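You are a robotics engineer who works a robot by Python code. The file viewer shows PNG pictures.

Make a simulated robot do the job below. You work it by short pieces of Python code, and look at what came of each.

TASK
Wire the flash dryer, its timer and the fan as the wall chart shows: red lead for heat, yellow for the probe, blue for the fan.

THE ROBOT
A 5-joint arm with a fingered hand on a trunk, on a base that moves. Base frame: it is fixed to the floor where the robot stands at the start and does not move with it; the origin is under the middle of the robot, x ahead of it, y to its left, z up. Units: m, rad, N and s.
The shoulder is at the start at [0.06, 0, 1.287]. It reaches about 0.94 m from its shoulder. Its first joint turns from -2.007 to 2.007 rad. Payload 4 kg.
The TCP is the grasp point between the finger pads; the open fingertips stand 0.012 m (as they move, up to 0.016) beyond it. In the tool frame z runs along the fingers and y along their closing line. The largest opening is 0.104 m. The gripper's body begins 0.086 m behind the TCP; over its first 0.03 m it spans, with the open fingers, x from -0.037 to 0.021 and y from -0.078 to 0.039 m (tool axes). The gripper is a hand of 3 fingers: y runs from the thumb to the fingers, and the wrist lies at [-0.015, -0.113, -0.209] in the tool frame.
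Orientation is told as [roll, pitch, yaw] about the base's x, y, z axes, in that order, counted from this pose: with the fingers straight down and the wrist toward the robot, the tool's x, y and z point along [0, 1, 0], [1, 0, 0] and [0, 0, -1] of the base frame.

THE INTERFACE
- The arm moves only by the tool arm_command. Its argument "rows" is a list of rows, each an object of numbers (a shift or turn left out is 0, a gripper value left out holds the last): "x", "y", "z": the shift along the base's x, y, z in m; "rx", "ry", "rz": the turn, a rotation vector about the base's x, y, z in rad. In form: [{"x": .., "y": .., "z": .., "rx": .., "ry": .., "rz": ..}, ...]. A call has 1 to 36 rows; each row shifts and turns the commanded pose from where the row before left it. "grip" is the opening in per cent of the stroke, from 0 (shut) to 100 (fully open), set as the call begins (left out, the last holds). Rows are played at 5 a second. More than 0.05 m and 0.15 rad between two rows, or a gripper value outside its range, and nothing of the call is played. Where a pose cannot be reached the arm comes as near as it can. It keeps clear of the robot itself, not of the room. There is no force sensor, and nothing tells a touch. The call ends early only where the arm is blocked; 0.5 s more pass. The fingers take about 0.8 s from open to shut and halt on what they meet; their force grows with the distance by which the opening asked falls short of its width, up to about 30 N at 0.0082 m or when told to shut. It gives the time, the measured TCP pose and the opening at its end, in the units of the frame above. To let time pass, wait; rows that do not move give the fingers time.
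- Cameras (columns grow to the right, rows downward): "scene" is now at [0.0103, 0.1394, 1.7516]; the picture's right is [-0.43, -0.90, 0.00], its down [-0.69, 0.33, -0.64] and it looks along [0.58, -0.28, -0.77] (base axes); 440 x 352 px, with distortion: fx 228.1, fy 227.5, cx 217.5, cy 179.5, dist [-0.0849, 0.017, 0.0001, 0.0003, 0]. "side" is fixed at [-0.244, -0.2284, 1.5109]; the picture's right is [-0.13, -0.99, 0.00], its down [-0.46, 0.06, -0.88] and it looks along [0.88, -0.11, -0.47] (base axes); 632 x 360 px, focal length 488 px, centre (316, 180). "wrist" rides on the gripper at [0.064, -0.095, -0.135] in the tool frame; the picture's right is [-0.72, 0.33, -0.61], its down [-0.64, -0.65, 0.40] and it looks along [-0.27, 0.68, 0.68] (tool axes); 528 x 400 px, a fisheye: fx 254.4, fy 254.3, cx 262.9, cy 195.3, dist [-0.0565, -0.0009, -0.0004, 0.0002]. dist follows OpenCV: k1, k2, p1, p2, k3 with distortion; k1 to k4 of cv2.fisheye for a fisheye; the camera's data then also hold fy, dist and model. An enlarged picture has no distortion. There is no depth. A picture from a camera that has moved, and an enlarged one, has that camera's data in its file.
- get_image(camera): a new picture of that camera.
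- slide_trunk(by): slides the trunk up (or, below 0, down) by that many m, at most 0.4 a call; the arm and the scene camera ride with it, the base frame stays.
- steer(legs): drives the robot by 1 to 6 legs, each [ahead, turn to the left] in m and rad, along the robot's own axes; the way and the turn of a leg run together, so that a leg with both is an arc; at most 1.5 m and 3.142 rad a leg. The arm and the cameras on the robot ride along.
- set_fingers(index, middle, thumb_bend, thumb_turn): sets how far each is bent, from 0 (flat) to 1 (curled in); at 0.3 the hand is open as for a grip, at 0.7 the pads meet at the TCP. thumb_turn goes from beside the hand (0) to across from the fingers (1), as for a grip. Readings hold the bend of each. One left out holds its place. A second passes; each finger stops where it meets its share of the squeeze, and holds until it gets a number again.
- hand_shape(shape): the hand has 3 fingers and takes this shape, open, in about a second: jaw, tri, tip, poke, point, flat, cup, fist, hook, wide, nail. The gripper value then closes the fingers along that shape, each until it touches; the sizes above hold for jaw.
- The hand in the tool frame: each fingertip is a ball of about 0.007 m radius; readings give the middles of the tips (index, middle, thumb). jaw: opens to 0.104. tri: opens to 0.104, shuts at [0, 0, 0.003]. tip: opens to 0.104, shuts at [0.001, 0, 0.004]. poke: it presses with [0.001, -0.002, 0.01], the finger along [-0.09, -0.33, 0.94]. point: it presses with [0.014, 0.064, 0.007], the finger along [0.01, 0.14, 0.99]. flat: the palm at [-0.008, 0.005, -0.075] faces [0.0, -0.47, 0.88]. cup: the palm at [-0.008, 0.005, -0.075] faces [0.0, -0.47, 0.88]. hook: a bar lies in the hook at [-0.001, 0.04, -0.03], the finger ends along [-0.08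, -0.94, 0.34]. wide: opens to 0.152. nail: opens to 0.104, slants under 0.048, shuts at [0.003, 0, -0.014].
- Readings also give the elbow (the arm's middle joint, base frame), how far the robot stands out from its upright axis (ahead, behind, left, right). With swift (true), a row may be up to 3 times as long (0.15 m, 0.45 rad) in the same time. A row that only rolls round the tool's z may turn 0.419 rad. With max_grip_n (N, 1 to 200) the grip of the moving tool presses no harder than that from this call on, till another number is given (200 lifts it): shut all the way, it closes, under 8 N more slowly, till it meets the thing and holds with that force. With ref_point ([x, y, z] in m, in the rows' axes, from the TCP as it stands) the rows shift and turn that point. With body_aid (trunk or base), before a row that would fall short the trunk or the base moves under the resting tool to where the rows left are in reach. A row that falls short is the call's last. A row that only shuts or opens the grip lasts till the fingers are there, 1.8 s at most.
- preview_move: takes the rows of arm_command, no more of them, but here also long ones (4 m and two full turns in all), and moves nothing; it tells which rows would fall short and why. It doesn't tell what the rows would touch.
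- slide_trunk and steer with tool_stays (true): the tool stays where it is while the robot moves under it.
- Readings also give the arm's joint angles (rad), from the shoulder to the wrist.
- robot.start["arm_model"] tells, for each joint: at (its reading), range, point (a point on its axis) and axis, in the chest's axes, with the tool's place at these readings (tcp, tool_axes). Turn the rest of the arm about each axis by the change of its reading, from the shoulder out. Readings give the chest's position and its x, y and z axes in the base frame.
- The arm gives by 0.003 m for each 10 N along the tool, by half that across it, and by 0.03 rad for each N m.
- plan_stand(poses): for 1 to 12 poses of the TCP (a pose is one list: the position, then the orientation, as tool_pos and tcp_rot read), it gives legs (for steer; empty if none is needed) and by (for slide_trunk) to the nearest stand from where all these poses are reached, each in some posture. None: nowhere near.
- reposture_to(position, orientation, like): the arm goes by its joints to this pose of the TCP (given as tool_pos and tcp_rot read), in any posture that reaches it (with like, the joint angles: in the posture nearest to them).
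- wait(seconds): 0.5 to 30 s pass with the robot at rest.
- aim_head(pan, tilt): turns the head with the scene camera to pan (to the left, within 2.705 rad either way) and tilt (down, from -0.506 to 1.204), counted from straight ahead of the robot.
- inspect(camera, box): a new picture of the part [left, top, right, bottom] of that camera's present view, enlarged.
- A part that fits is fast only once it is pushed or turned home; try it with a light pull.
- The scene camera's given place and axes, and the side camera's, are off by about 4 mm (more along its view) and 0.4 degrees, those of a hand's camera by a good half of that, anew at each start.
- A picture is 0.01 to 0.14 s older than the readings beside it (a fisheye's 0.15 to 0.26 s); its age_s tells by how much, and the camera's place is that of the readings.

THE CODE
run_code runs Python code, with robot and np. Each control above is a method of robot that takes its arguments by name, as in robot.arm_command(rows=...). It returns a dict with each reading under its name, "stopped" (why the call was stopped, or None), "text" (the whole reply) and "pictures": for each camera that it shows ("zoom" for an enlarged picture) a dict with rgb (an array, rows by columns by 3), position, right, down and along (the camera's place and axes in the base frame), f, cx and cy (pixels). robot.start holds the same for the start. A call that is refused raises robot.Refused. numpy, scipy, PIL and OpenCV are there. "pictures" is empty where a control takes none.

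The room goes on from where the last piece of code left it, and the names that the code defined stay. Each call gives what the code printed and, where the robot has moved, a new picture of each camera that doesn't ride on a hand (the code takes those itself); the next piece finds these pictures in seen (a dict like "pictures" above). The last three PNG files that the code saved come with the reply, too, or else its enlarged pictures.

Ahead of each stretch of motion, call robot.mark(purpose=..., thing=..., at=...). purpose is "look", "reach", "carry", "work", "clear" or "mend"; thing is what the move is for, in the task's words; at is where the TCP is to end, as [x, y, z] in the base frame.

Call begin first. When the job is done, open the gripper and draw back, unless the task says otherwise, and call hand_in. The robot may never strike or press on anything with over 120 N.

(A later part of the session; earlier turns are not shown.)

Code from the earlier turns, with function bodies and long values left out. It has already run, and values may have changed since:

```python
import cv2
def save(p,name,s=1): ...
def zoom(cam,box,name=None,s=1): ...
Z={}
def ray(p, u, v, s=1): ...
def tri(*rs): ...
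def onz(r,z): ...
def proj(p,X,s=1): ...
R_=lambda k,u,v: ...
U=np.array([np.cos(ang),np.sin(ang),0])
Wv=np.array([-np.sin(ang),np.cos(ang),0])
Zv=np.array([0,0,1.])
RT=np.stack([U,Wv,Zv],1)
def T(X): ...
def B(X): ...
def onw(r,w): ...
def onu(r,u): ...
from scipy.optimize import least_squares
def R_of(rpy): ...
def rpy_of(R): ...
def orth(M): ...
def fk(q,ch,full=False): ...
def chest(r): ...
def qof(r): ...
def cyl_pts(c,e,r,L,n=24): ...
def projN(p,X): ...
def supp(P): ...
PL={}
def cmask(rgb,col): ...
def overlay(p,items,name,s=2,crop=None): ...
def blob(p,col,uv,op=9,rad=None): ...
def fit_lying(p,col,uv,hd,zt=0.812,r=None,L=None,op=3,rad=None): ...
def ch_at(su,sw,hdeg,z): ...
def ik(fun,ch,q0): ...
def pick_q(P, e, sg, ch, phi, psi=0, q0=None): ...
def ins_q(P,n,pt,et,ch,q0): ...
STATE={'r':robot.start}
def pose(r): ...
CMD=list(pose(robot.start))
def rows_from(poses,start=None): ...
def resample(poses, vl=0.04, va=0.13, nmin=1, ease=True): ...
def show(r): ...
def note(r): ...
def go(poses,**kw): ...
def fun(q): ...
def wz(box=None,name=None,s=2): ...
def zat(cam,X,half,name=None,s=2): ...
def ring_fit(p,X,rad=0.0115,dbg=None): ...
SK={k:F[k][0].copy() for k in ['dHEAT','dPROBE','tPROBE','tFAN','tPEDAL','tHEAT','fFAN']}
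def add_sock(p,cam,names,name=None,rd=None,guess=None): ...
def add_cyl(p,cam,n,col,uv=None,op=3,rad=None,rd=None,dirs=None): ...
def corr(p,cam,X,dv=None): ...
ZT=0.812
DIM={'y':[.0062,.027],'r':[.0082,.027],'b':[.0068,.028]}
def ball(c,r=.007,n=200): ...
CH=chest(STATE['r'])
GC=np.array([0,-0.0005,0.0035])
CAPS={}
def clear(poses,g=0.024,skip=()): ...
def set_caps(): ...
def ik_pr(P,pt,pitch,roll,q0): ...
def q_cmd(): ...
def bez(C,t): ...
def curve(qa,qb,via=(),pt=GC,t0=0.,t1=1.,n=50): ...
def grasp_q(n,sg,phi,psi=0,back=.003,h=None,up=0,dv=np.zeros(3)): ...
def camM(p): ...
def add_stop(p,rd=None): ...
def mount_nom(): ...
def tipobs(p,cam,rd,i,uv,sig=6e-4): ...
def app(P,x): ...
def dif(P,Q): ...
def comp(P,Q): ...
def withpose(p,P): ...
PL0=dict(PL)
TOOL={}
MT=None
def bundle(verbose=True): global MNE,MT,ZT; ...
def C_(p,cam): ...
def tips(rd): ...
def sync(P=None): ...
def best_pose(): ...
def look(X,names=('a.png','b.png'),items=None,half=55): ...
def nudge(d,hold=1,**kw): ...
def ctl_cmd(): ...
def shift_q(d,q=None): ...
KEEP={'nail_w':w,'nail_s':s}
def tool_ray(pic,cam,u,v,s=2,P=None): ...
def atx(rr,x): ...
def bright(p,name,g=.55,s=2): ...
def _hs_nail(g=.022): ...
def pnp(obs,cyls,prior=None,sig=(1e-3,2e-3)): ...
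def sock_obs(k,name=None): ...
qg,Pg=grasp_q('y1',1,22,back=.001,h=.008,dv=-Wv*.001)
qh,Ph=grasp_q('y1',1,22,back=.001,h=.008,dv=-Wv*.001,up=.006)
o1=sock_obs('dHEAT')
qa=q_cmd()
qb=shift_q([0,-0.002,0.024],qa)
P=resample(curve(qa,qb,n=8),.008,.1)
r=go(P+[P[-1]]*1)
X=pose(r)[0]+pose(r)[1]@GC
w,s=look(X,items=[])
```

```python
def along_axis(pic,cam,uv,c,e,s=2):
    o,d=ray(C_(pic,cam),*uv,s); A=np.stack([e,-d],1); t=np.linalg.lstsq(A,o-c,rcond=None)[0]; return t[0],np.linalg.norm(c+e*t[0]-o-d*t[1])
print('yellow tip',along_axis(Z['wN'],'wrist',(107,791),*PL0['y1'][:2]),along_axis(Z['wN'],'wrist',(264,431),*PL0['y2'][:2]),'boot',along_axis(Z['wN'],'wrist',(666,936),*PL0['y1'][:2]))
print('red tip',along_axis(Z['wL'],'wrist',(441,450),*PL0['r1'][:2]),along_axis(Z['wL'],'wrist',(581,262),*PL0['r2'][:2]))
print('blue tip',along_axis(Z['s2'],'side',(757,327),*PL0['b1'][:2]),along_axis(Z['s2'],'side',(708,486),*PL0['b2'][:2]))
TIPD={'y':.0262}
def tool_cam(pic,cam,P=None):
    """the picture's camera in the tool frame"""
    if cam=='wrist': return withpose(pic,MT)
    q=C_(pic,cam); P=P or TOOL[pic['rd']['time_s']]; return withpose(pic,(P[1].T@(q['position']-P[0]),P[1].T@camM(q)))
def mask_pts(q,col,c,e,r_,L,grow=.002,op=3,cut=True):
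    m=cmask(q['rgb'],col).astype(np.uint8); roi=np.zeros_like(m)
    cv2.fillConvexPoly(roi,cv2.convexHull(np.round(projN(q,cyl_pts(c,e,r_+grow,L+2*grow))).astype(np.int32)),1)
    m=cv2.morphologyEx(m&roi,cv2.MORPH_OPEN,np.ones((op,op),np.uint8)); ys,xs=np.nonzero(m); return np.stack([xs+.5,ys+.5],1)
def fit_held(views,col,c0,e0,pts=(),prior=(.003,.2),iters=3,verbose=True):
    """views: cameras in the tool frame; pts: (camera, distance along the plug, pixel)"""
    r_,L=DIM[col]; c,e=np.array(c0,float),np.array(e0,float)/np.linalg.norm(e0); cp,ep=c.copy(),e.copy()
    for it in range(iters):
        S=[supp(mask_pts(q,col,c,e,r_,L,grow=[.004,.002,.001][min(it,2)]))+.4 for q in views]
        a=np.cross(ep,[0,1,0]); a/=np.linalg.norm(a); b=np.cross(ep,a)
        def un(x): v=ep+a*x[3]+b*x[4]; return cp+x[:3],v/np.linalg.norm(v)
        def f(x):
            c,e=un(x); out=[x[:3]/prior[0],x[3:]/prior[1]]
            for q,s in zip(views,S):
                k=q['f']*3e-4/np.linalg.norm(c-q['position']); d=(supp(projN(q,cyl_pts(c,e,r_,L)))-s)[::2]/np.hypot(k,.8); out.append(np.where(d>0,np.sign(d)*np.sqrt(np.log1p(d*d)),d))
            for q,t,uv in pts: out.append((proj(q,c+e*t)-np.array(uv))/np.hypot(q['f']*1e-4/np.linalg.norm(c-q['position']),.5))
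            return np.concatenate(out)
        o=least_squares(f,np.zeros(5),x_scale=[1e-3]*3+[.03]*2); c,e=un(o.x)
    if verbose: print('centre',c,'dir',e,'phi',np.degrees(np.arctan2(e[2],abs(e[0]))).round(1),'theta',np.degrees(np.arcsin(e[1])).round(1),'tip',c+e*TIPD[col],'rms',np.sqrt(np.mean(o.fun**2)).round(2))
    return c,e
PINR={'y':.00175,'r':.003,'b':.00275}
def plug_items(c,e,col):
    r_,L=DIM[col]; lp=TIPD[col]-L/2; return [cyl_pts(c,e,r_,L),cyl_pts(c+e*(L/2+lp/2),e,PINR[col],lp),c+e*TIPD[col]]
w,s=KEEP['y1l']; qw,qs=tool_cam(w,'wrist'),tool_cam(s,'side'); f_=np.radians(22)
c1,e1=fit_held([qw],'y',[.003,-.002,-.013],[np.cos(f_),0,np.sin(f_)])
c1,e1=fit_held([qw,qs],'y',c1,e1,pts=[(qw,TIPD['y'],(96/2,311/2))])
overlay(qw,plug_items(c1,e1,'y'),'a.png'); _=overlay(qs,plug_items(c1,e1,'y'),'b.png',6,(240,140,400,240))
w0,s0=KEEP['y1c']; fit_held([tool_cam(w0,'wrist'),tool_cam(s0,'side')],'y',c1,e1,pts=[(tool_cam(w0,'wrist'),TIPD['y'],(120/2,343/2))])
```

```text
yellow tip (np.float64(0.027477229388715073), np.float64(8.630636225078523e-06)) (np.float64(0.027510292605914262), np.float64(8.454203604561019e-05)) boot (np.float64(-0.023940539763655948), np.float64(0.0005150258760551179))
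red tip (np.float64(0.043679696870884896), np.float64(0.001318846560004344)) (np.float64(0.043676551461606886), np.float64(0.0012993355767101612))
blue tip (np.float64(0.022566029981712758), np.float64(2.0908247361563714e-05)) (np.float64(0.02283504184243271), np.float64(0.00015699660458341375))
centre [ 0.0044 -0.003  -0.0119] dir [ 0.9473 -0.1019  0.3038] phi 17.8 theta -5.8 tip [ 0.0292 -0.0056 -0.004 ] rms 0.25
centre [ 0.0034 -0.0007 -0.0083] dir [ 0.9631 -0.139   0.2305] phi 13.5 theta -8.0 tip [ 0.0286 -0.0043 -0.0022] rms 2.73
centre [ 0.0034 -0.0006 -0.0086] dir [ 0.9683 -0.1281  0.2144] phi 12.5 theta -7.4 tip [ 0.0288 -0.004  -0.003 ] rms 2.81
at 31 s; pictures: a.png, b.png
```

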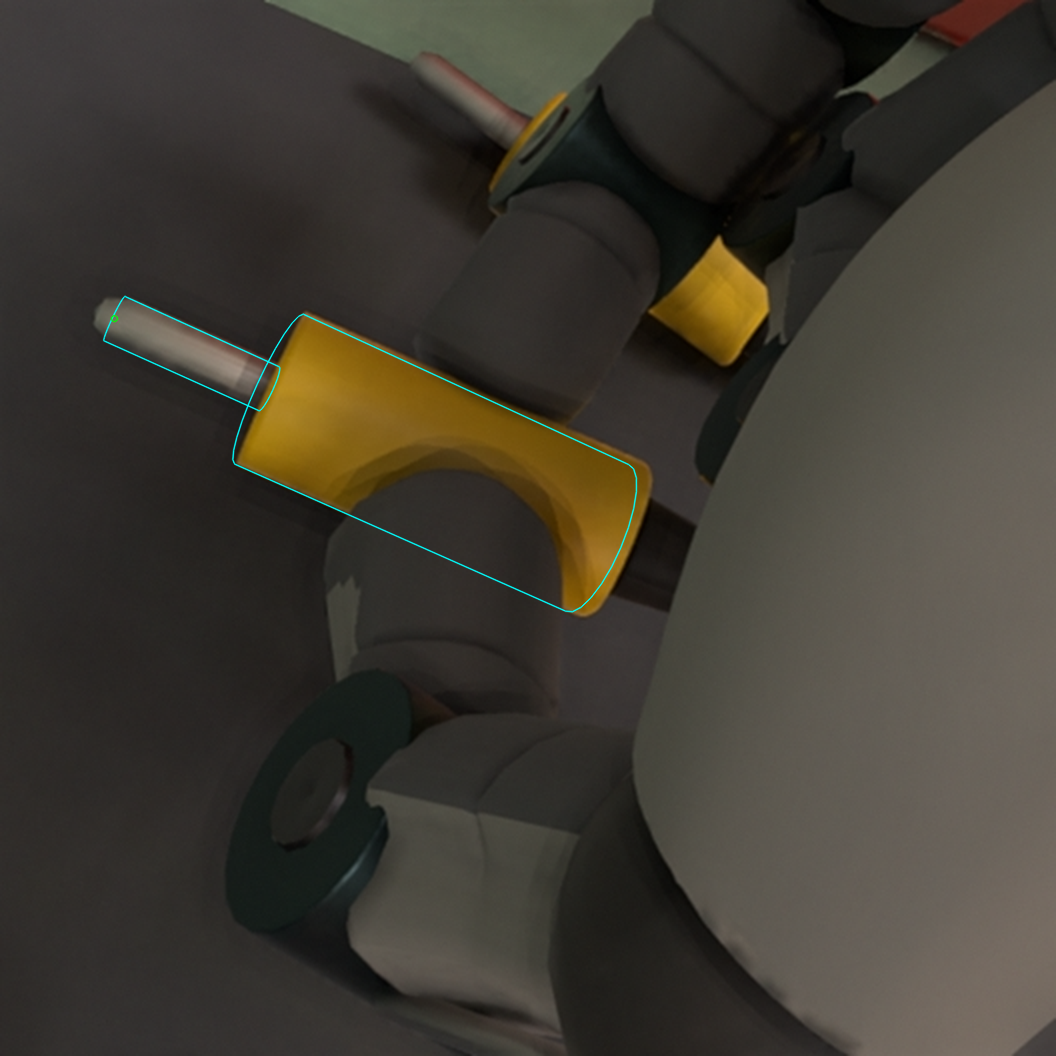

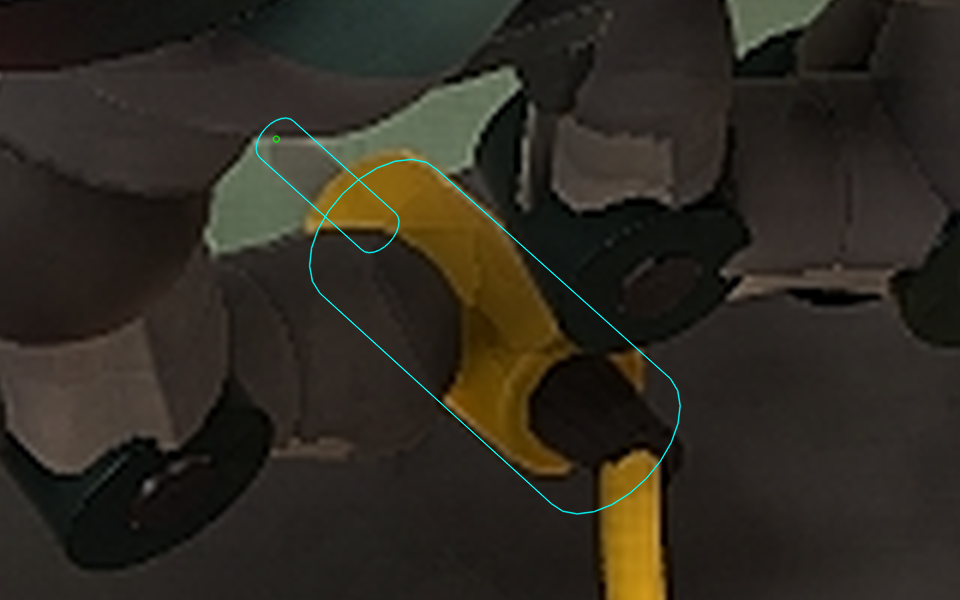

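```python
TIPD['y']=.0275; TIPD['b']=.0227; TIPD['r']=.0437
def blank(q,x0,y0,x1,y1):
    q=dict(q); q['rgb']=q['rgb'].copy(); q['rgb'][y0:y1,x0:x1]=0; return q
qs2=blank(qs,338,212,380,260)
ca,ea=fit_held([qw],'y',[.003,-.002,-.013],[np.cos(f_),0,np.sin(f_)],pts=[(qw,TIPD['y'],(96/2,311/2))])
c1,e1=fit_held([qw,qs2],'y',ca,ea,pts=[(qw,TIPD['y'],(96/2,311/2))])
overlay(qw,plug_items(c1,e1,'y'),'a.png'); _=overlay(qs,plug_items(c1,e1,'y')+[c1-e1*.0239],'b.png',6,(240,140,400,240))
q0w=tool_cam(w0,'wrist'); cb,eb=fit_held([q0w],'y',c1,e1,pts=[(q0w,TIPD['y'],(120/2,343/2))])
P_=TOOL[w0['rd']['time_s']]
for c,e in ((cb,eb),(c1,e1)): print('on the mat: centre height',(P_[0]+P_[1]@c)[2]-ZT,'slope',np.degrees(np.arcsin((P_[1]@e)[2])))
```

```text
centre [ 0.0044 -0.0029 -0.0119] dir [ 0.9476 -0.1017  0.3027] phi 17.7 theta -5.8 tip [ 0.0304 -0.0057 -0.0035] rms 0.25
centre [ 0.0042 -0.0026 -0.0113] dir [ 0.9194 -0.035   0.3919] phi 23.1 theta -2.0 tip [ 0.0295 -0.0036 -0.0005] rms 0.67
centre [ 0.0042 -0.0027 -0.012 ] dir [ 0.9489 -0.0812  0.3048] phi 17.8 theta -4.7 tip [ 0.0303 -0.0049 -0.0036] rms 0.2
on the mat: centre height 0.005509649913528314 slope 4.398969911460429
on the mat: centre height 0.004919186177135937 slope -0.8674894567009431
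at 31 s; pictures: a.png, b.png
```

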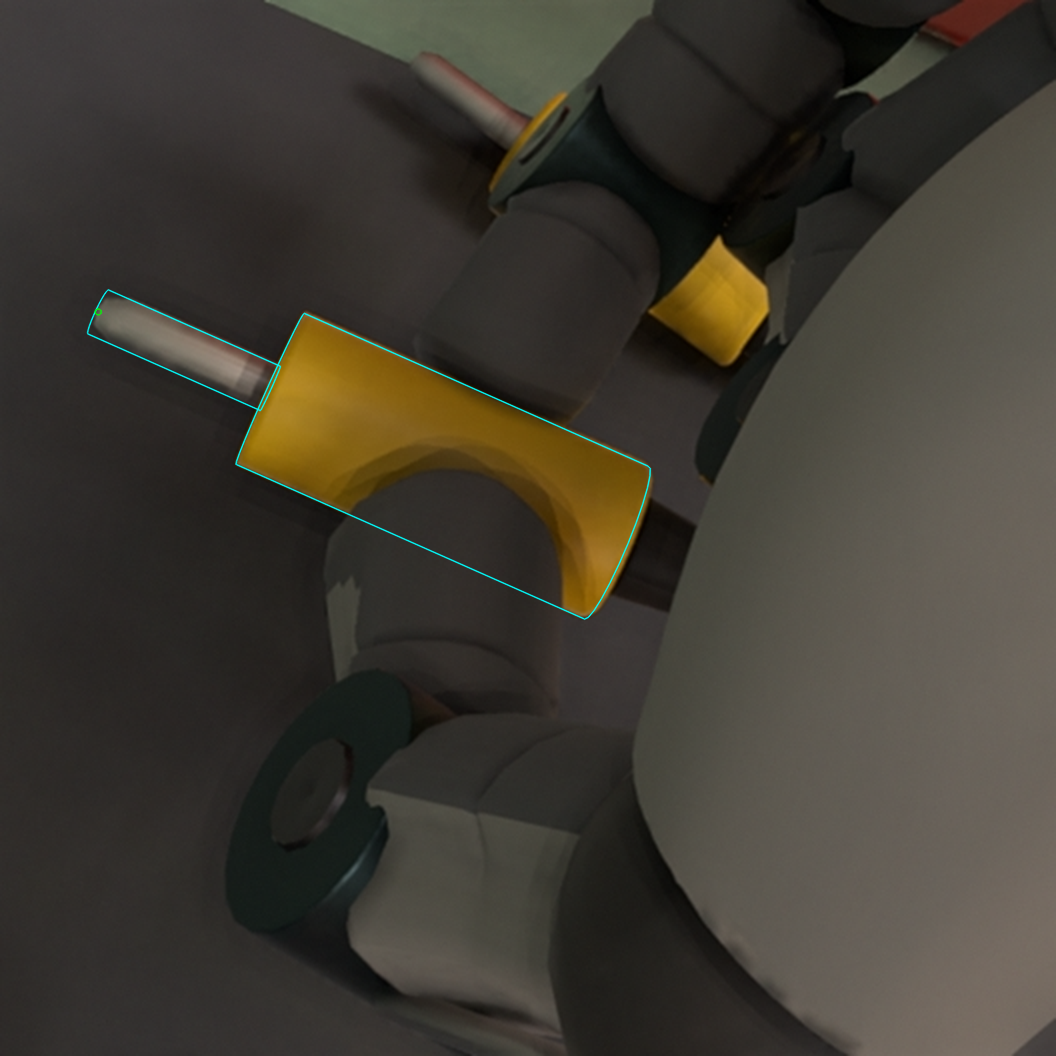

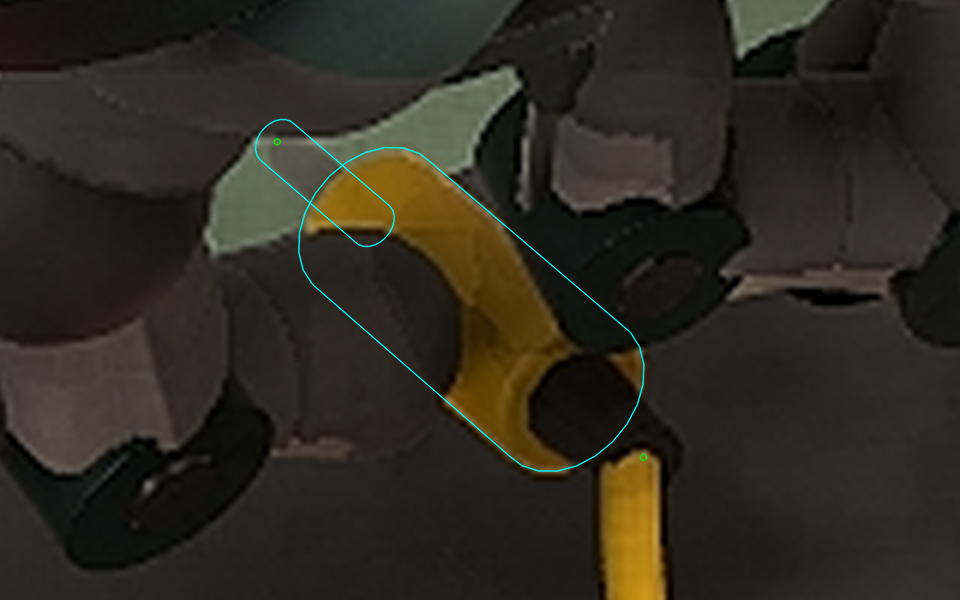

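```python
d=SK['fFAN']-SK['dHEAT']; NRM=np.cross(Zv,d); NRM[2]=0; NRM/=np.linalg.norm(NRM); print('panel normal',RT.T@NRM)
f_,t_=np.radians([22.4,-2.6]); eH=np.array([np.cos(f_)*np.cos(t_),np.sin(t_),np.sin(f_)*np.cos(t_)]); cH=np.array([.0044,-.0029,-.0118]); tipH=cH+eH*TIPD['y']
print(tipH,proj(qw,tipH,2))
c,e,r_,L,res=fit_lying(C_(s,'side'),'y',(428,212),.4,zt=ZT,r=DIM['y'][0],L=DIM['y'][1]); PL['y2']=(c,e,r_,L); et=RT.T@e; print('y2',T(c),np.degrees(np.arctan2(-et[0],et[1])),res)
set_caps(); CAPS.pop('y1')
def sock_q(k,gap,q0=None,dv=np.zeros(3)):
    q,err=ins_q(SK[k]-NRM*gap+RT@dv,NRM,tipH,eH,CH,q0 if q0 is not None else q_cmd()); assert err<1e-5,err; return q
qa=q_cmd(); qb=sock_q('tPROBE',.008,qa+[.3,0,0,.6,1.2]); print(qb); clear([fk(sock_q('tPROBE',-.0137,qb),CH)],g=.008)
D=curve(qa,qb,[B([.08,.24,.90]),B([.25,.22,.90]),B([.274,.29,.862])],pt=tipH,t0=0.05,t1=.85); P=resample(D,.025,.11); print(len(P)); clear(P,g=.008)
print(robot.preview_move(rows=rows_from(P))['text'])
```

```text
panel normal [-0.0058  1.      0.    ]
[ 0.0298 -0.0041 -0.0013] [ 97.0951 311.5253]
y2 [0.068  0.2995 0.8287] 72.02261408911113 0.8695576269998029
[1.1928 0.99   1.3188 0.551  1.9439]
clearance mm (row, part): {'timer': (np.float64(8.6), 0, 1), 'mat': (np.float64(13.7), 0, 4)}
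19
clearance mm (row, part): {'mat': (np.float64(13.6), 18, 4)}
every row is in reach
fingertips at the last pose, as now bent (base frame): [[0.623, -0.411, 0.854], [0.599, -0.392, 0.89], [0.637, -0.402, 0.869]]
at 31 s; pictures: scene, side
```

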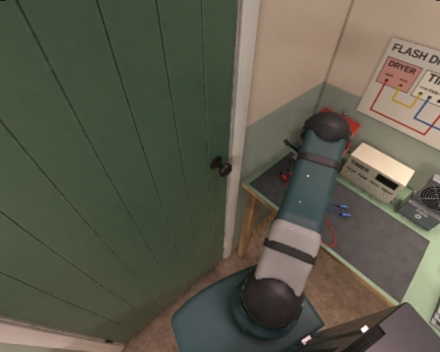

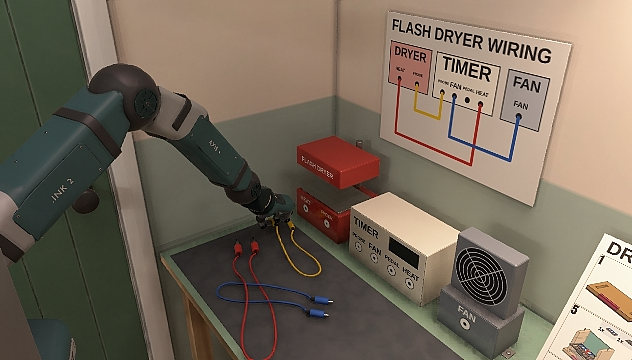

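```python
r=go(P+[P[-1]]*3)
Pb=best_pose(); TOOL[r['time_s']]=Pb
def held_world(P): return P[0]+P[1]@cH,P[1]@eH
def ringpts(X,r=.011): tt=np.linspace(0,2*np.pi,30); return X+r*(np.outer(np.cos(tt),U)+np.outer(np.sin(tt),Zv))
c,e=held_world(Pb); print('tip - socket mm',RT.T@(c+e*TIPD['y']-SK['tPROBE'])*1e3,'dir',RT.T@e)
w,s=look(c+e*.02,items=plug_items(c,e,'y')+[ringpts(SK['tPROBE']),SK['tPROBE']],half=50); KEEP['y1p']=(w,s)
Z['tmp']=wz(None,'c.png')
```

```text
{'stopped': None, 'time_s': 35.0, 'gripper_width': 0.0053, 'bend': [0.75, 0.99, 0.5, 1.0], 'joint angles': [1.194, 0.99, 0.0, 1.316, 0.0, 0.555, 1.941]}
tips [[0.004, 0.0094, -0.0127], [-0.0096, -0.0046, -0.0569], [0.0015, -0.013, -0.0147]]
tcp(u,w,z) [0.2687 0.314  0.8483] off cmd mm [ 0.43   -0.2276 -0.6869] mrad [-1.7592 -2.5303 -0.6654]
tip - socket mm [ 0.669  -8.1199 -1.0319] dir [-0.0053  1.     -0.0016]
at 35 s; pictures: scene, side, a.png, b.png, c.png
```

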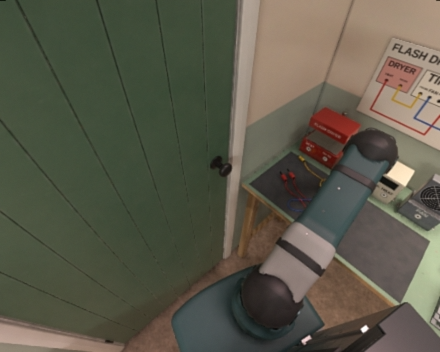

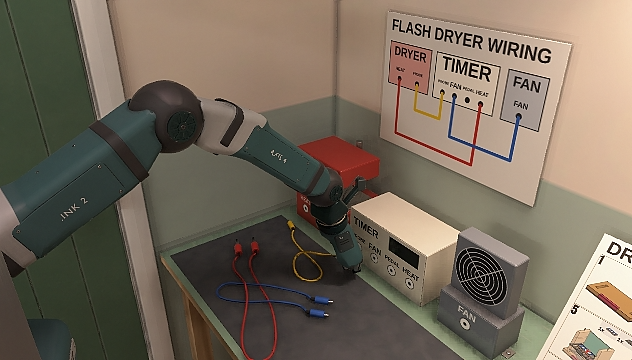

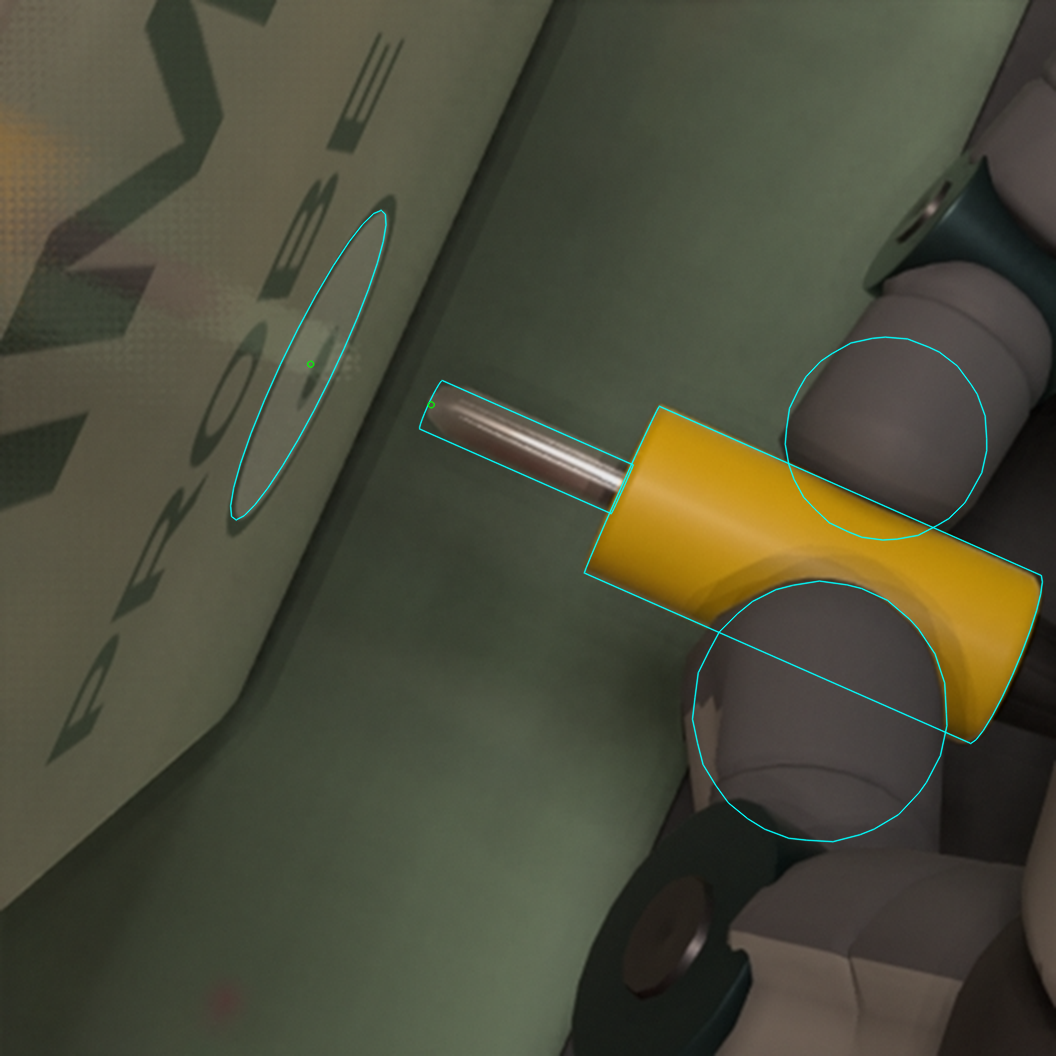

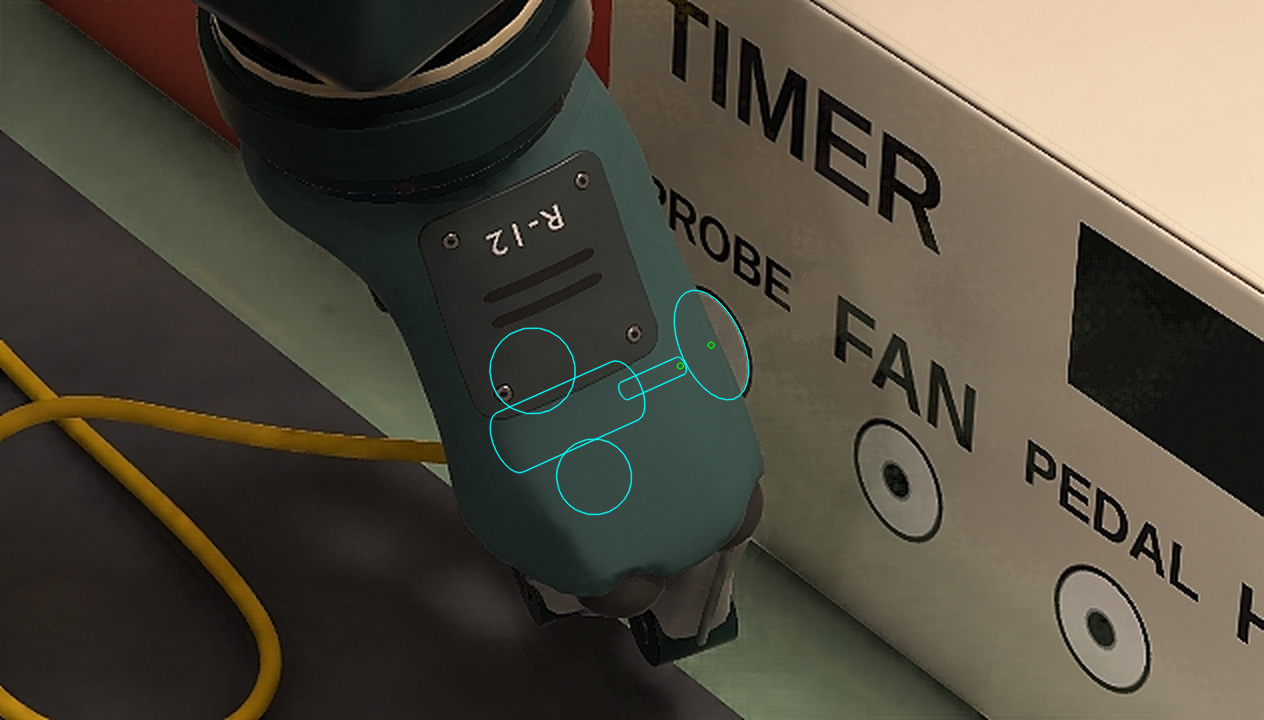

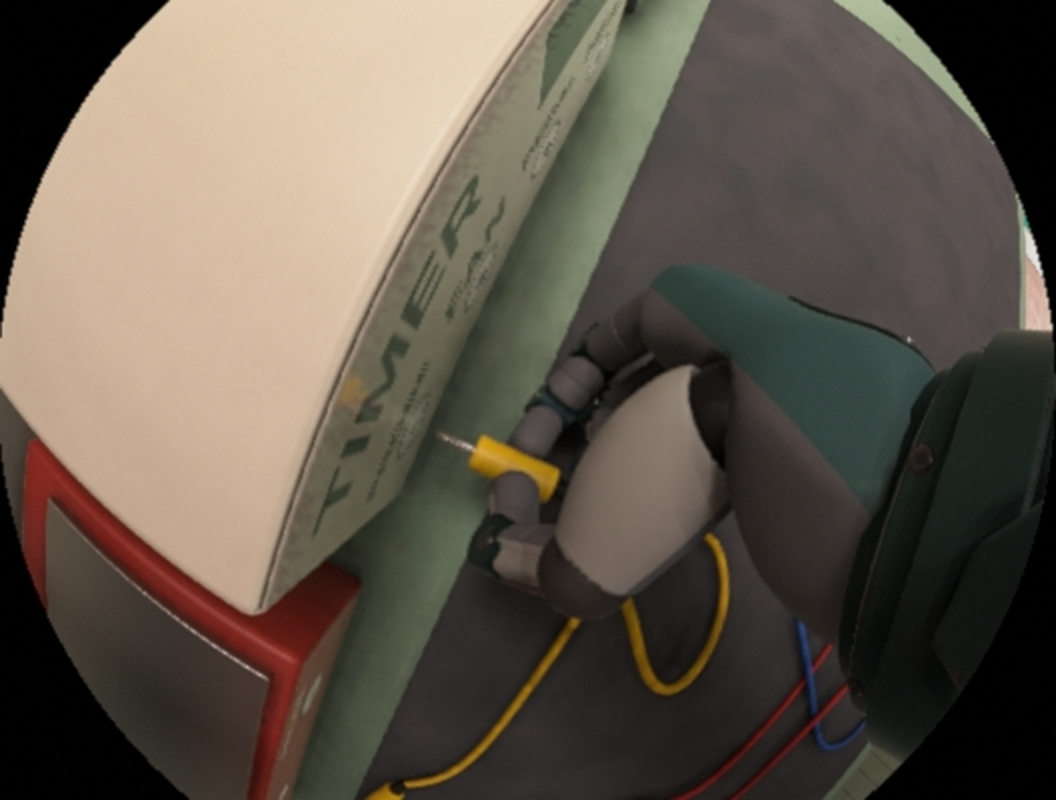

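```python
robot.mark(purpose='work',thing='yellow lead, plug into the timer PROBE socket',at=[float(x) for x in fk(sock_q('tPROBE',-.0137),CH)[0]])
ADJ=np.array([-0.0007,0,0.0005])
def push(k,g0,g1,step=.003,hold=2,adj0=None,**kw):
    n=max(1,int(np.ceil(abs(g1-g0)/step))); q=q_cmd(); P=[]
    for i in range(1,n+1):
        q=sock_q(k,g0+(g1-g0)*i/n,q,ADJ); P.append(fk(q,CH))
    return go(P+[P[-1]]*hold,**kw)
def check(k,col,names=('a.png','b.png'),half=50,keep=None):
    r=STATE['r']; Pb=best_pose(); TOOL[r['time_s']]=Pb; c,e=held_world(Pb)
    print('tip - socket mm',RT.T@(c+e*TIPD[col]-SK[k])*1e3,'dir',RT.T@e)
    w,s=look(c+e*.012,names,items=plug_items(c,e,col)+[ringpts(SK[k]),SK[k]],half=half); return w,s
r=push('tPROBE',.008,-.002)
w,s=check('tPROBE','y'); bright(w,'b.png',.7)
```

```text
{'stopped': None, 'time_s': 36.5, 'gripper_width': 0.0052, 'bend': [0.75, 0.99, 0.5, 1.0], 'joint angles': [1.194, 1.018, 0.0, 1.258, 0.0, 0.585, 1.941]}
tips [[0.004, 0.0094, -0.0127], [-0.0088, -0.0037, -0.0568], [0.0015, -0.013, -0.0147]]
tcp(u,w,z) [0.2683 0.3246 0.8486] off cmd mm [ 0.7392  0.3447 -0.8863] mrad [-1.7572 -2.4445  1.3345]
tip - socket mm [ 0.2783  2.251  -0.7125] dir [-0.0067  1.     -0.0015]
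at 37 s; pictures: scene, side, a.png, b.png
```

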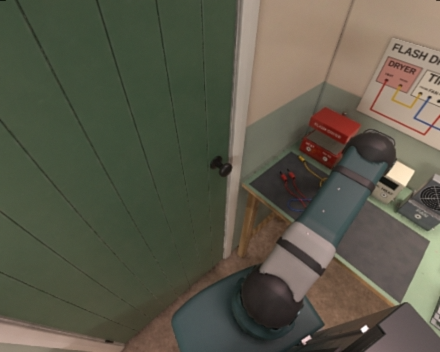

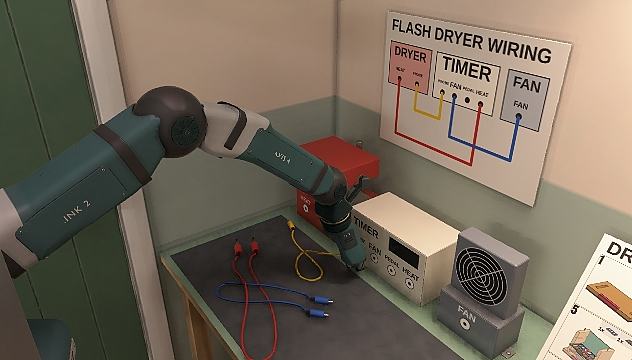

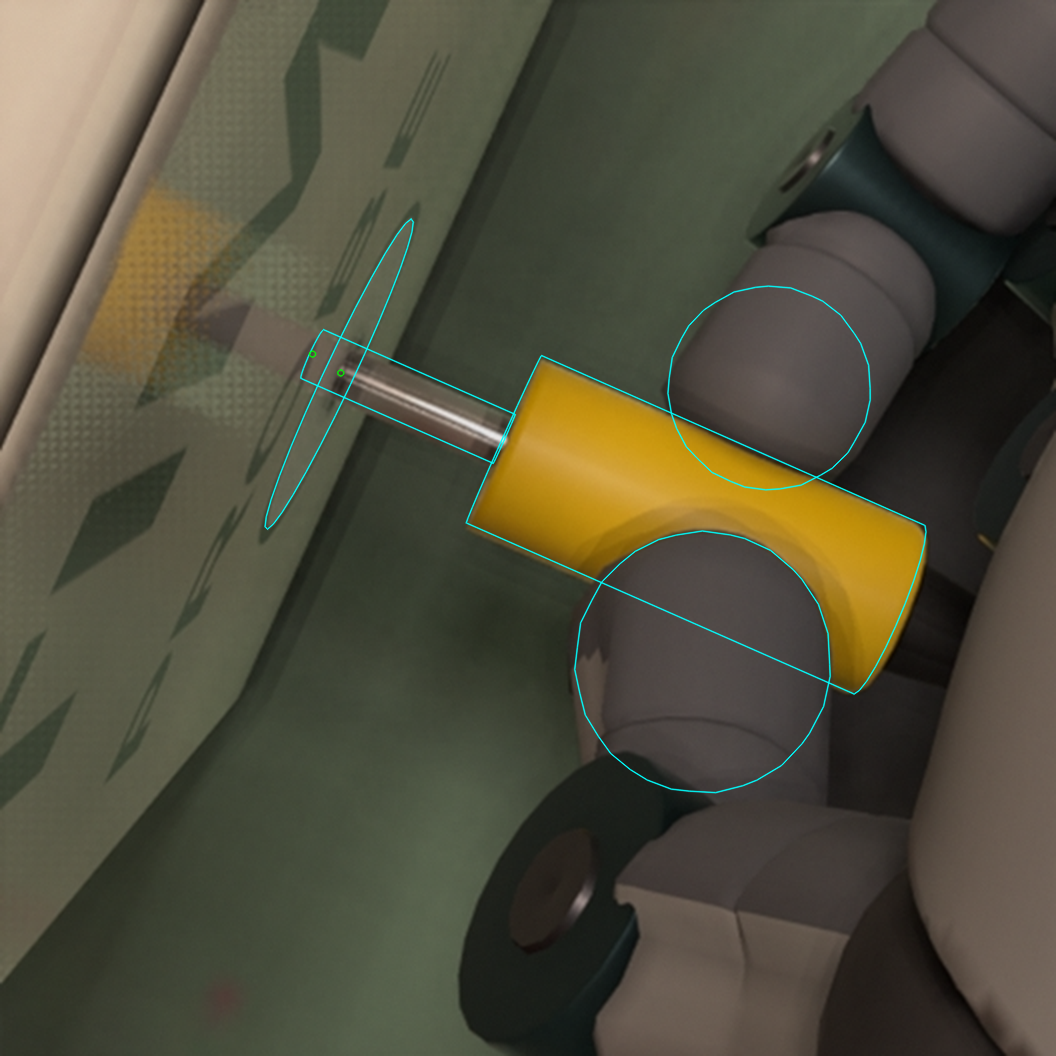

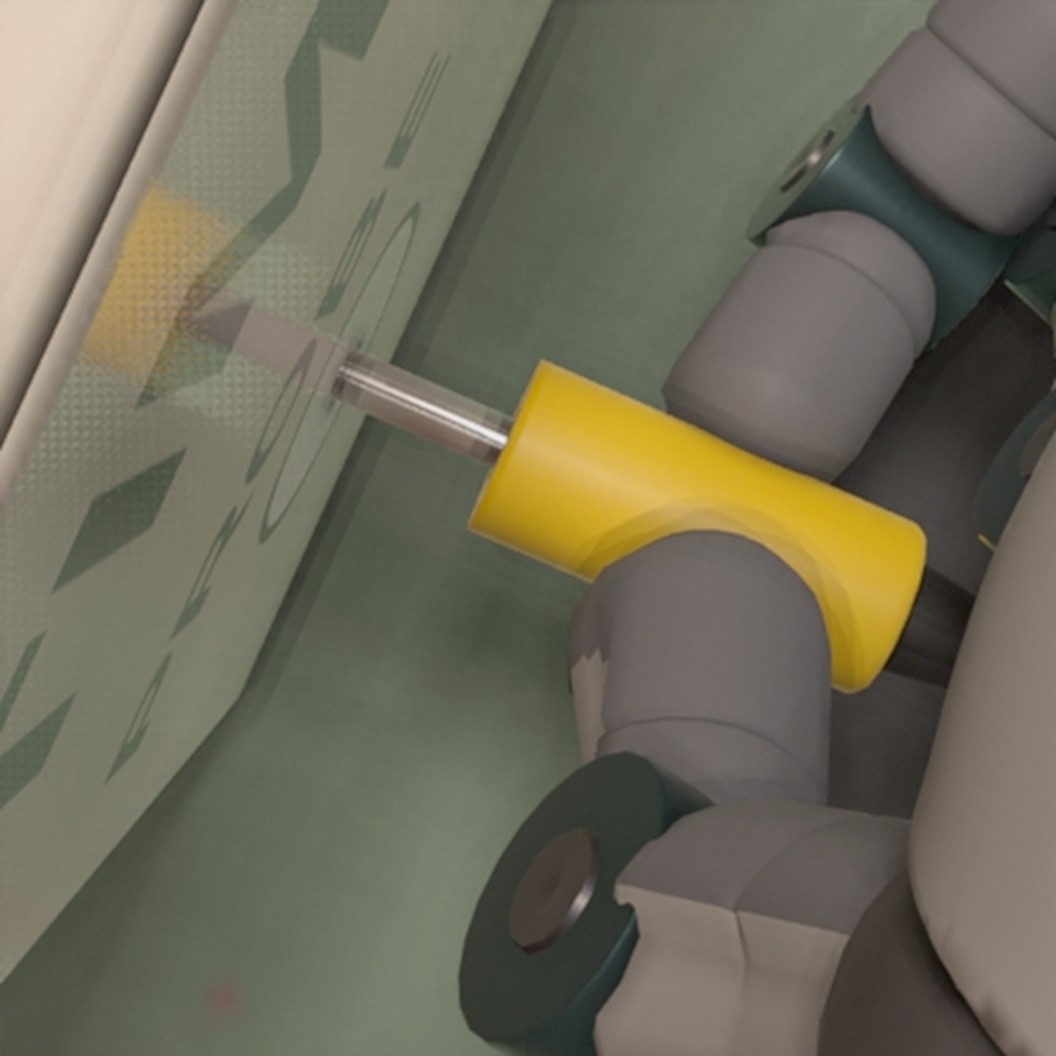

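```python
r=push('tPROBE',-.002,-.0145,step=.0032)
w,s=check('tPROBE','y'); bright(w,'b.png',.7)
```

```text
{'stopped': None, 'time_s': 37.8, 'gripper_width': 0.0045, 'bend': [0.75, 0.99, 0.5, 1.0], 'joint angles': [1.196, 1.047, 0.0, 1.196, 0.0, 0.62, 1.939]}
tips [[0.0027, 0.0086, -0.0126], [-0.0088, -0.0037, -0.0568], [0.0015, -0.013, -0.0147]]
tcp(u,w,z) [0.2685 0.3347 0.8509] off cmd mm [ 1.0157 -2.0499  1.4166] mrad [-1.7583 -1.965   3.3341]
tip - socket mm [-0.1886 12.7841  1.6676] dir [-0.0083  1.     -0.0017]
at 38 s; pictures: scene, side, a.png, b.png
```

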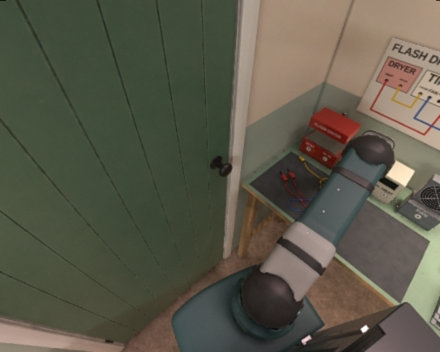

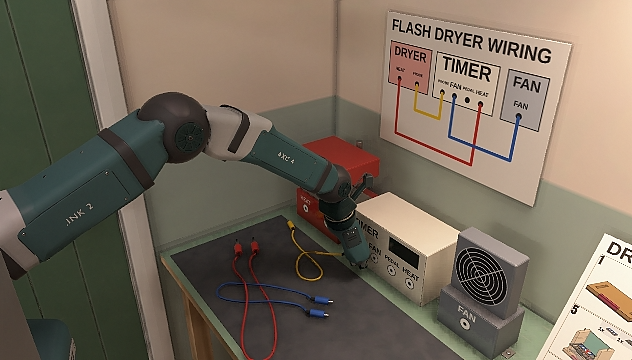

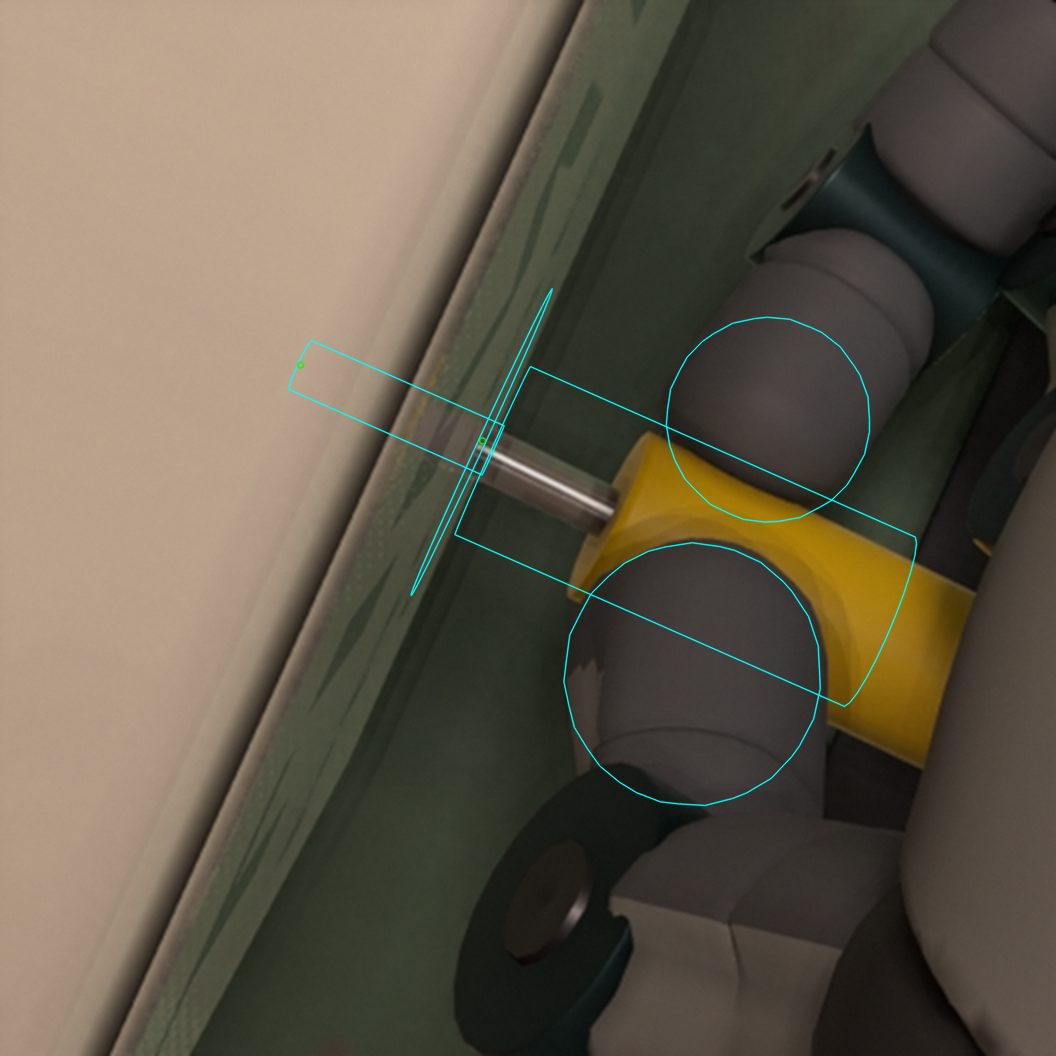

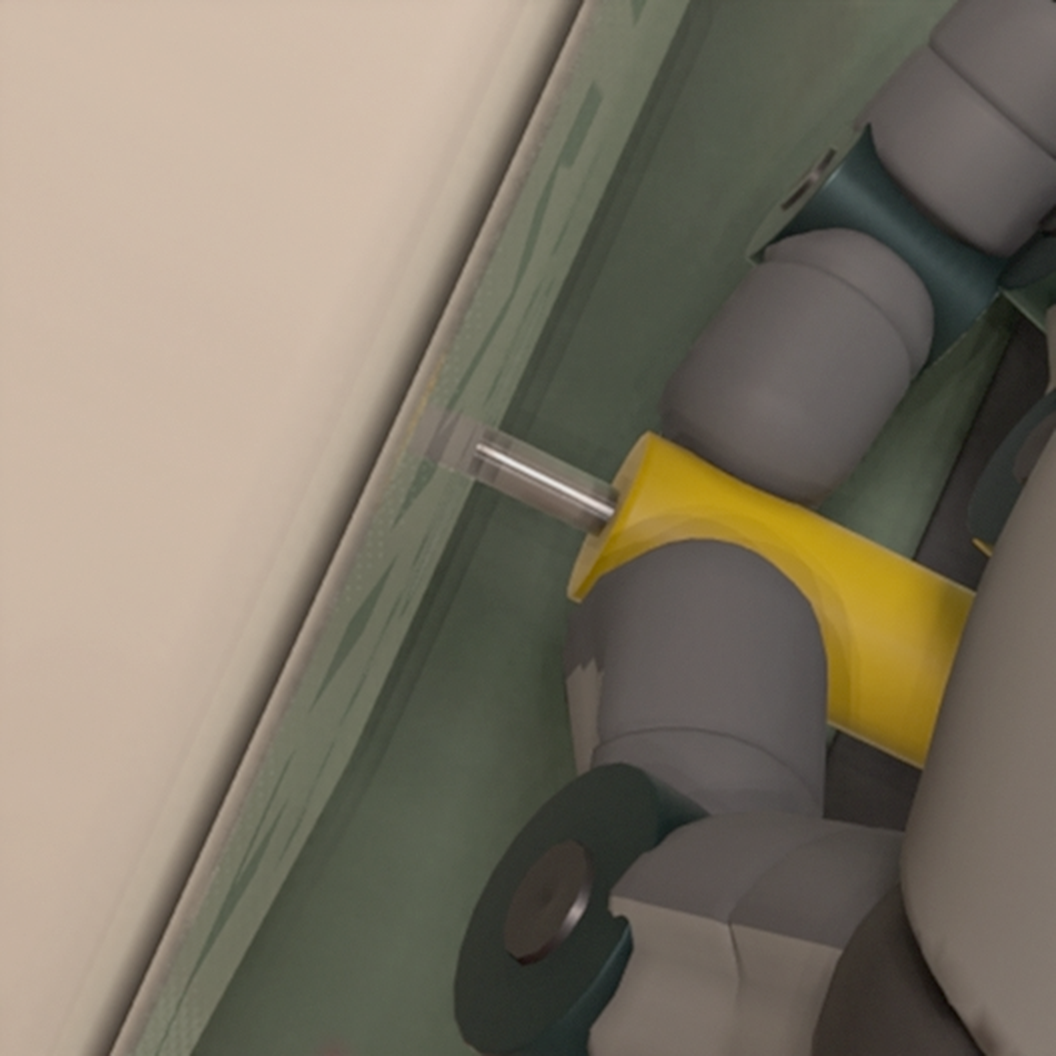

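```python
KEEP['y1s']=(w,s)
from scipy.ndimage import map_coordinates,gaussian_filter
def chroma(rgb,col):
    a=rgb.astype(float); R_,G_,B_=a[...,0],a[...,1],a[...,2]
    return {'y':(R_+G_)/2-B_,'r':R_-(G_+B_)/2,'b':B_-(R_+G_)/2}[col]
def body_pts(c,e,r_,L,b=.0007,n=64):
    return np.vstack([cyl_pts(c,e,r_-b,L,n),cyl_pts(c,e,r_-.29*b,L-.58*b,n),cyl_pts(c,e,r_,L-2*b,n)])
def outline(q,pts,step=3.):
    from scipy.spatial import ConvexHull
    uv=projN(q,pts); h=uv[ConvexHull(uv).vertices]; return h
def sdist(h,P):
    a=h; b=np.roll(h,-1,0); t=b-a; l=np.linalg.norm(t,axis=1); ok=l>1e-6; n=np.stack([t[:,1],-t[:,0]],1)[ok]/l[ok,None]
    return (P@n.T-(a[ok]*n).sum(1)).max(1)
def edge_pts(q,col,h,R_=5,step=2.):
    ch=gaussian_filter(chroma(q['rgb'],col),.5); out=[]; hh=np.vstack([h,h[:1]]); sl=np.r_[0,np.cumsum(np.linalg.norm(np.diff(hh,axis=0),axis=1))]
    for t in np.arange(0,sl[-1],step):
        f=lambda t: np.array([np.interp(t%sl[-1],sl,hh[:,0]),np.interp(t%sl[-1],sl,hh[:,1])]); p=f(t); d=f(t+1.5)-f(t-1.5); d/=np.linalg.norm(d); n=np.array([d[1],-d[0]])
        ks=np.arange(-R_-3,R_+3.01,.25); S=p+np.outer(ks,n)
        if S.min()<1 or S[:,0].max()>ch.shape[1]-2 or S[:,1].max()>ch.shape[0]-2: continue
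        v=map_coordinates(ch,[S[:,1]-.5,S[:,0]-.5],order=1); g=-np.gradient(v); g[:10]=0; g[-10:]=0; i=g.argmax()
        hi,lo=v[max(i-9,0)],v[min(i+9,len(v)-1)]
        if hi-lo<22 or lo>.45*hi: continue
        seg=v[i-9:i+10]; out.append(p+n*(ks[i-9]+.25*np.clip((seg-lo)/(hi-lo),0,1).sum()-.125))
    return np.array(out)
BEV={'y':.0007,'r':.0007,'b':.0007}
def fit_edges(views,col,c0,e0,pts=(),prior=(.004,.3),free_dims=False,Rs=(7,4,3),extra=None,verbose=True,shift=None):
    r0,L0=DIM2[col]; cp,ep=np.array(c0,float),np.array(e0,float)/np.linalg.norm(e0)
    a=np.cross(ep,[0,1,.01]); a/=np.linalg.norm(a); b=np.cross(ep,a); nv=len(views)
    def un(x): v=ep+a*x[3]+b*x[4]; return cp+x[:3],v/np.linalg.norm(v),r0+x[5],L0+x[6],BEV[col]+x[7]
    x=np.zeros(8+2*nv)
    for R_ in Rs:
        E=[edge_pts(q,col,outline(q,body_pts(*un(x)))+x[8+2*i:10+2*i],R_) for i,q in enumerate(views)]
        def f(x,parts=False):
            m=un(x); c,e=m[:2]; out=[x[:3]/prior[0],x[3:5]/prior[1],x[5:8]/(1e-3 if free_dims else 1e-6)]; ds=[]
            for i,(q,P) in enumerate(zip(views,E)):
                sh=x[8+2*i:10+2*i]; k=q['f']/np.linalg.norm(c-q['position']); out.append(sh/(k*(shift[i] if shift else 1e-6)))
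                if len(P)==0: ds.append(np.zeros(1)); continue
                d=sdist(outline(q,body_pts(*m))+sh,P); ds.append(d); d=d/.5; out.append(np.sign(d)*np.sqrt(np.log1p(d*d))*.4)
            for q,t,uv in pts:
                i=[j for j,v in enumerate(views) if v is q]; sh=x[8+2*i[0]:10+2*i[0]] if i else 0
                out.append((proj(q,c+e*t)+sh-np.array(uv))/1.0)
            if extra: out.append(extra(c,e))
            return ds if parts else np.concatenate(out)
        o=least_squares(f,x,x_scale=[1e-3]*3+[.03]*2+[1e-4]*3+[1]*(2*nv)); x=o.x
    c,e,r_,L,bv=un(x); sd=np.sqrt(np.diag(np.linalg.pinv(o.jac.T@o.jac,rcond=1e-18)))
    if verbose: print('c',c,'e',e,'phi',np.degrees(np.arctan2(e[2],abs(e[0]))).round(1),'theta',np.degrees(np.arcsin(e[1])).round(1),'tip',c+e*TIPD[col],'sd',(sd[:3]*1e3).round(2),np.degrees(sd[3:5]).round(1),'n',[len(P) for P in E],'med',[np.median(np.abs(d)).round(2) for d in f(x,True)],'shift',x[8:].round(1),('dims',round(r_,5),round(L,5),round(bv,5)) if free_dims else '')
    return (c,e,r_,L,bv) if free_dims else (c,e)
DIM2={c:list(v) for c,v in DIM.items()}
# calibrate the outline on the plug as it lay flat on the mat
qq=C_(Z['wN'],'wrist'); c0,e0=PL0['y1'][:2]
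m=fit_edges([qq],'y',c0,e0,free_dims=True,extra=lambda c,e:np.array([(c[2]-c0[2])/1e-5,e[2]/1e-4]))
DIM2['y']=[m[2],m[3]]; BEV['y']=m[4]
fit_edges([qq],'y',c0,e0)
for key in ('y1c','y1l','y1p'):
    q=tool_cam(KEEP[key][0],'wrist'); fit_edges([q],'y',cH,eH)
q=tool_cam(w,'wrist'); c2,e2=fit_edges([q],'y',cH-eH*.0097+[0,-.0005,0],eH)
Pb=TOOL[STATE['r']['time_s']]; print('dir',RT.T@Pb[1]@e2,'tip-sock',RT.T@(Pb[0]+Pb[1]@(c2+e2*TIPD['y'])-SK['tPROBE'])*1e3)
_=overlay(q,[body_pts(c2,e2,*DIM2['y'])]+plug_items(c2,e2,'y')[1:],'a.png')
```

```text
c [ 0.7968 -0.2549  0.8287] e [0.9435 0.3314 0.    ] phi 0.0 theta 19.4 tip [ 0.8228 -0.2458  0.8287] sd [0.04 0.02 0.01] [0.  0.1] n [228] med [np.float64(0.11)] shift [-0. -0.] ('dims', np.float64(0.00593), np.float64(0.02762), np.float64(0.00045))
c [ 0.7968 -0.2549  0.8288] e [0.9426 0.3339 0.0071] phi 0.4 theta 19.5 tip [ 0.8227 -0.2457  0.829 ] sd [0.11 0.12 0.43] [0.7 0.3] n [229] med [np.float64(0.12)] shift [-0.  0.] 
c [ 0.0049 -0.0039 -0.0136] e [ 0.9254 -0.0253  0.3781] phi 22.2 theta -1.4 tip [ 0.0304 -0.0046 -0.0032] sd [0.11 0.14 0.17] [0.7 0.5] n [218] med [np.float64(0.19)] shift [-0.  0.] 
c [ 0.0048 -0.0037 -0.0129] e [ 0.9235 -0.0431  0.3812] phi 22.4 theta -2.5 tip [ 0.0302 -0.0049 -0.0024] sd [0.11 0.15 0.18] [0.7 0.5] n [218] med [np.float64(0.22)] shift [-0.  0.] 
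c [ 0.0046 -0.0035 -0.0124] e [ 0.9249 -0.0304  0.3791] phi 22.3 theta -1.7 tip [ 0.0301 -0.0043 -0.002 ] sd [0.11 0.14 0.17] [0.7 0.5] n [235] med [np.float64(0.26)] shift [-0.  0.] 
c [-0.0051 -0.0025 -0.0132] e [0.9206 0.005  0.3905] phi 23.0 theta 0.3 tip [ 0.0203 -0.0024 -0.0025] sd [0.61 0.89 1.05] [8.  5.9] n [129] med [np.float64(0.16)] shift [-0.  0.] 
dir [ 0.0228  0.9988 -0.0425] tip-sock [-0.8078  3.4476 -1.1523]
at 38 s; pictures: a.png
```

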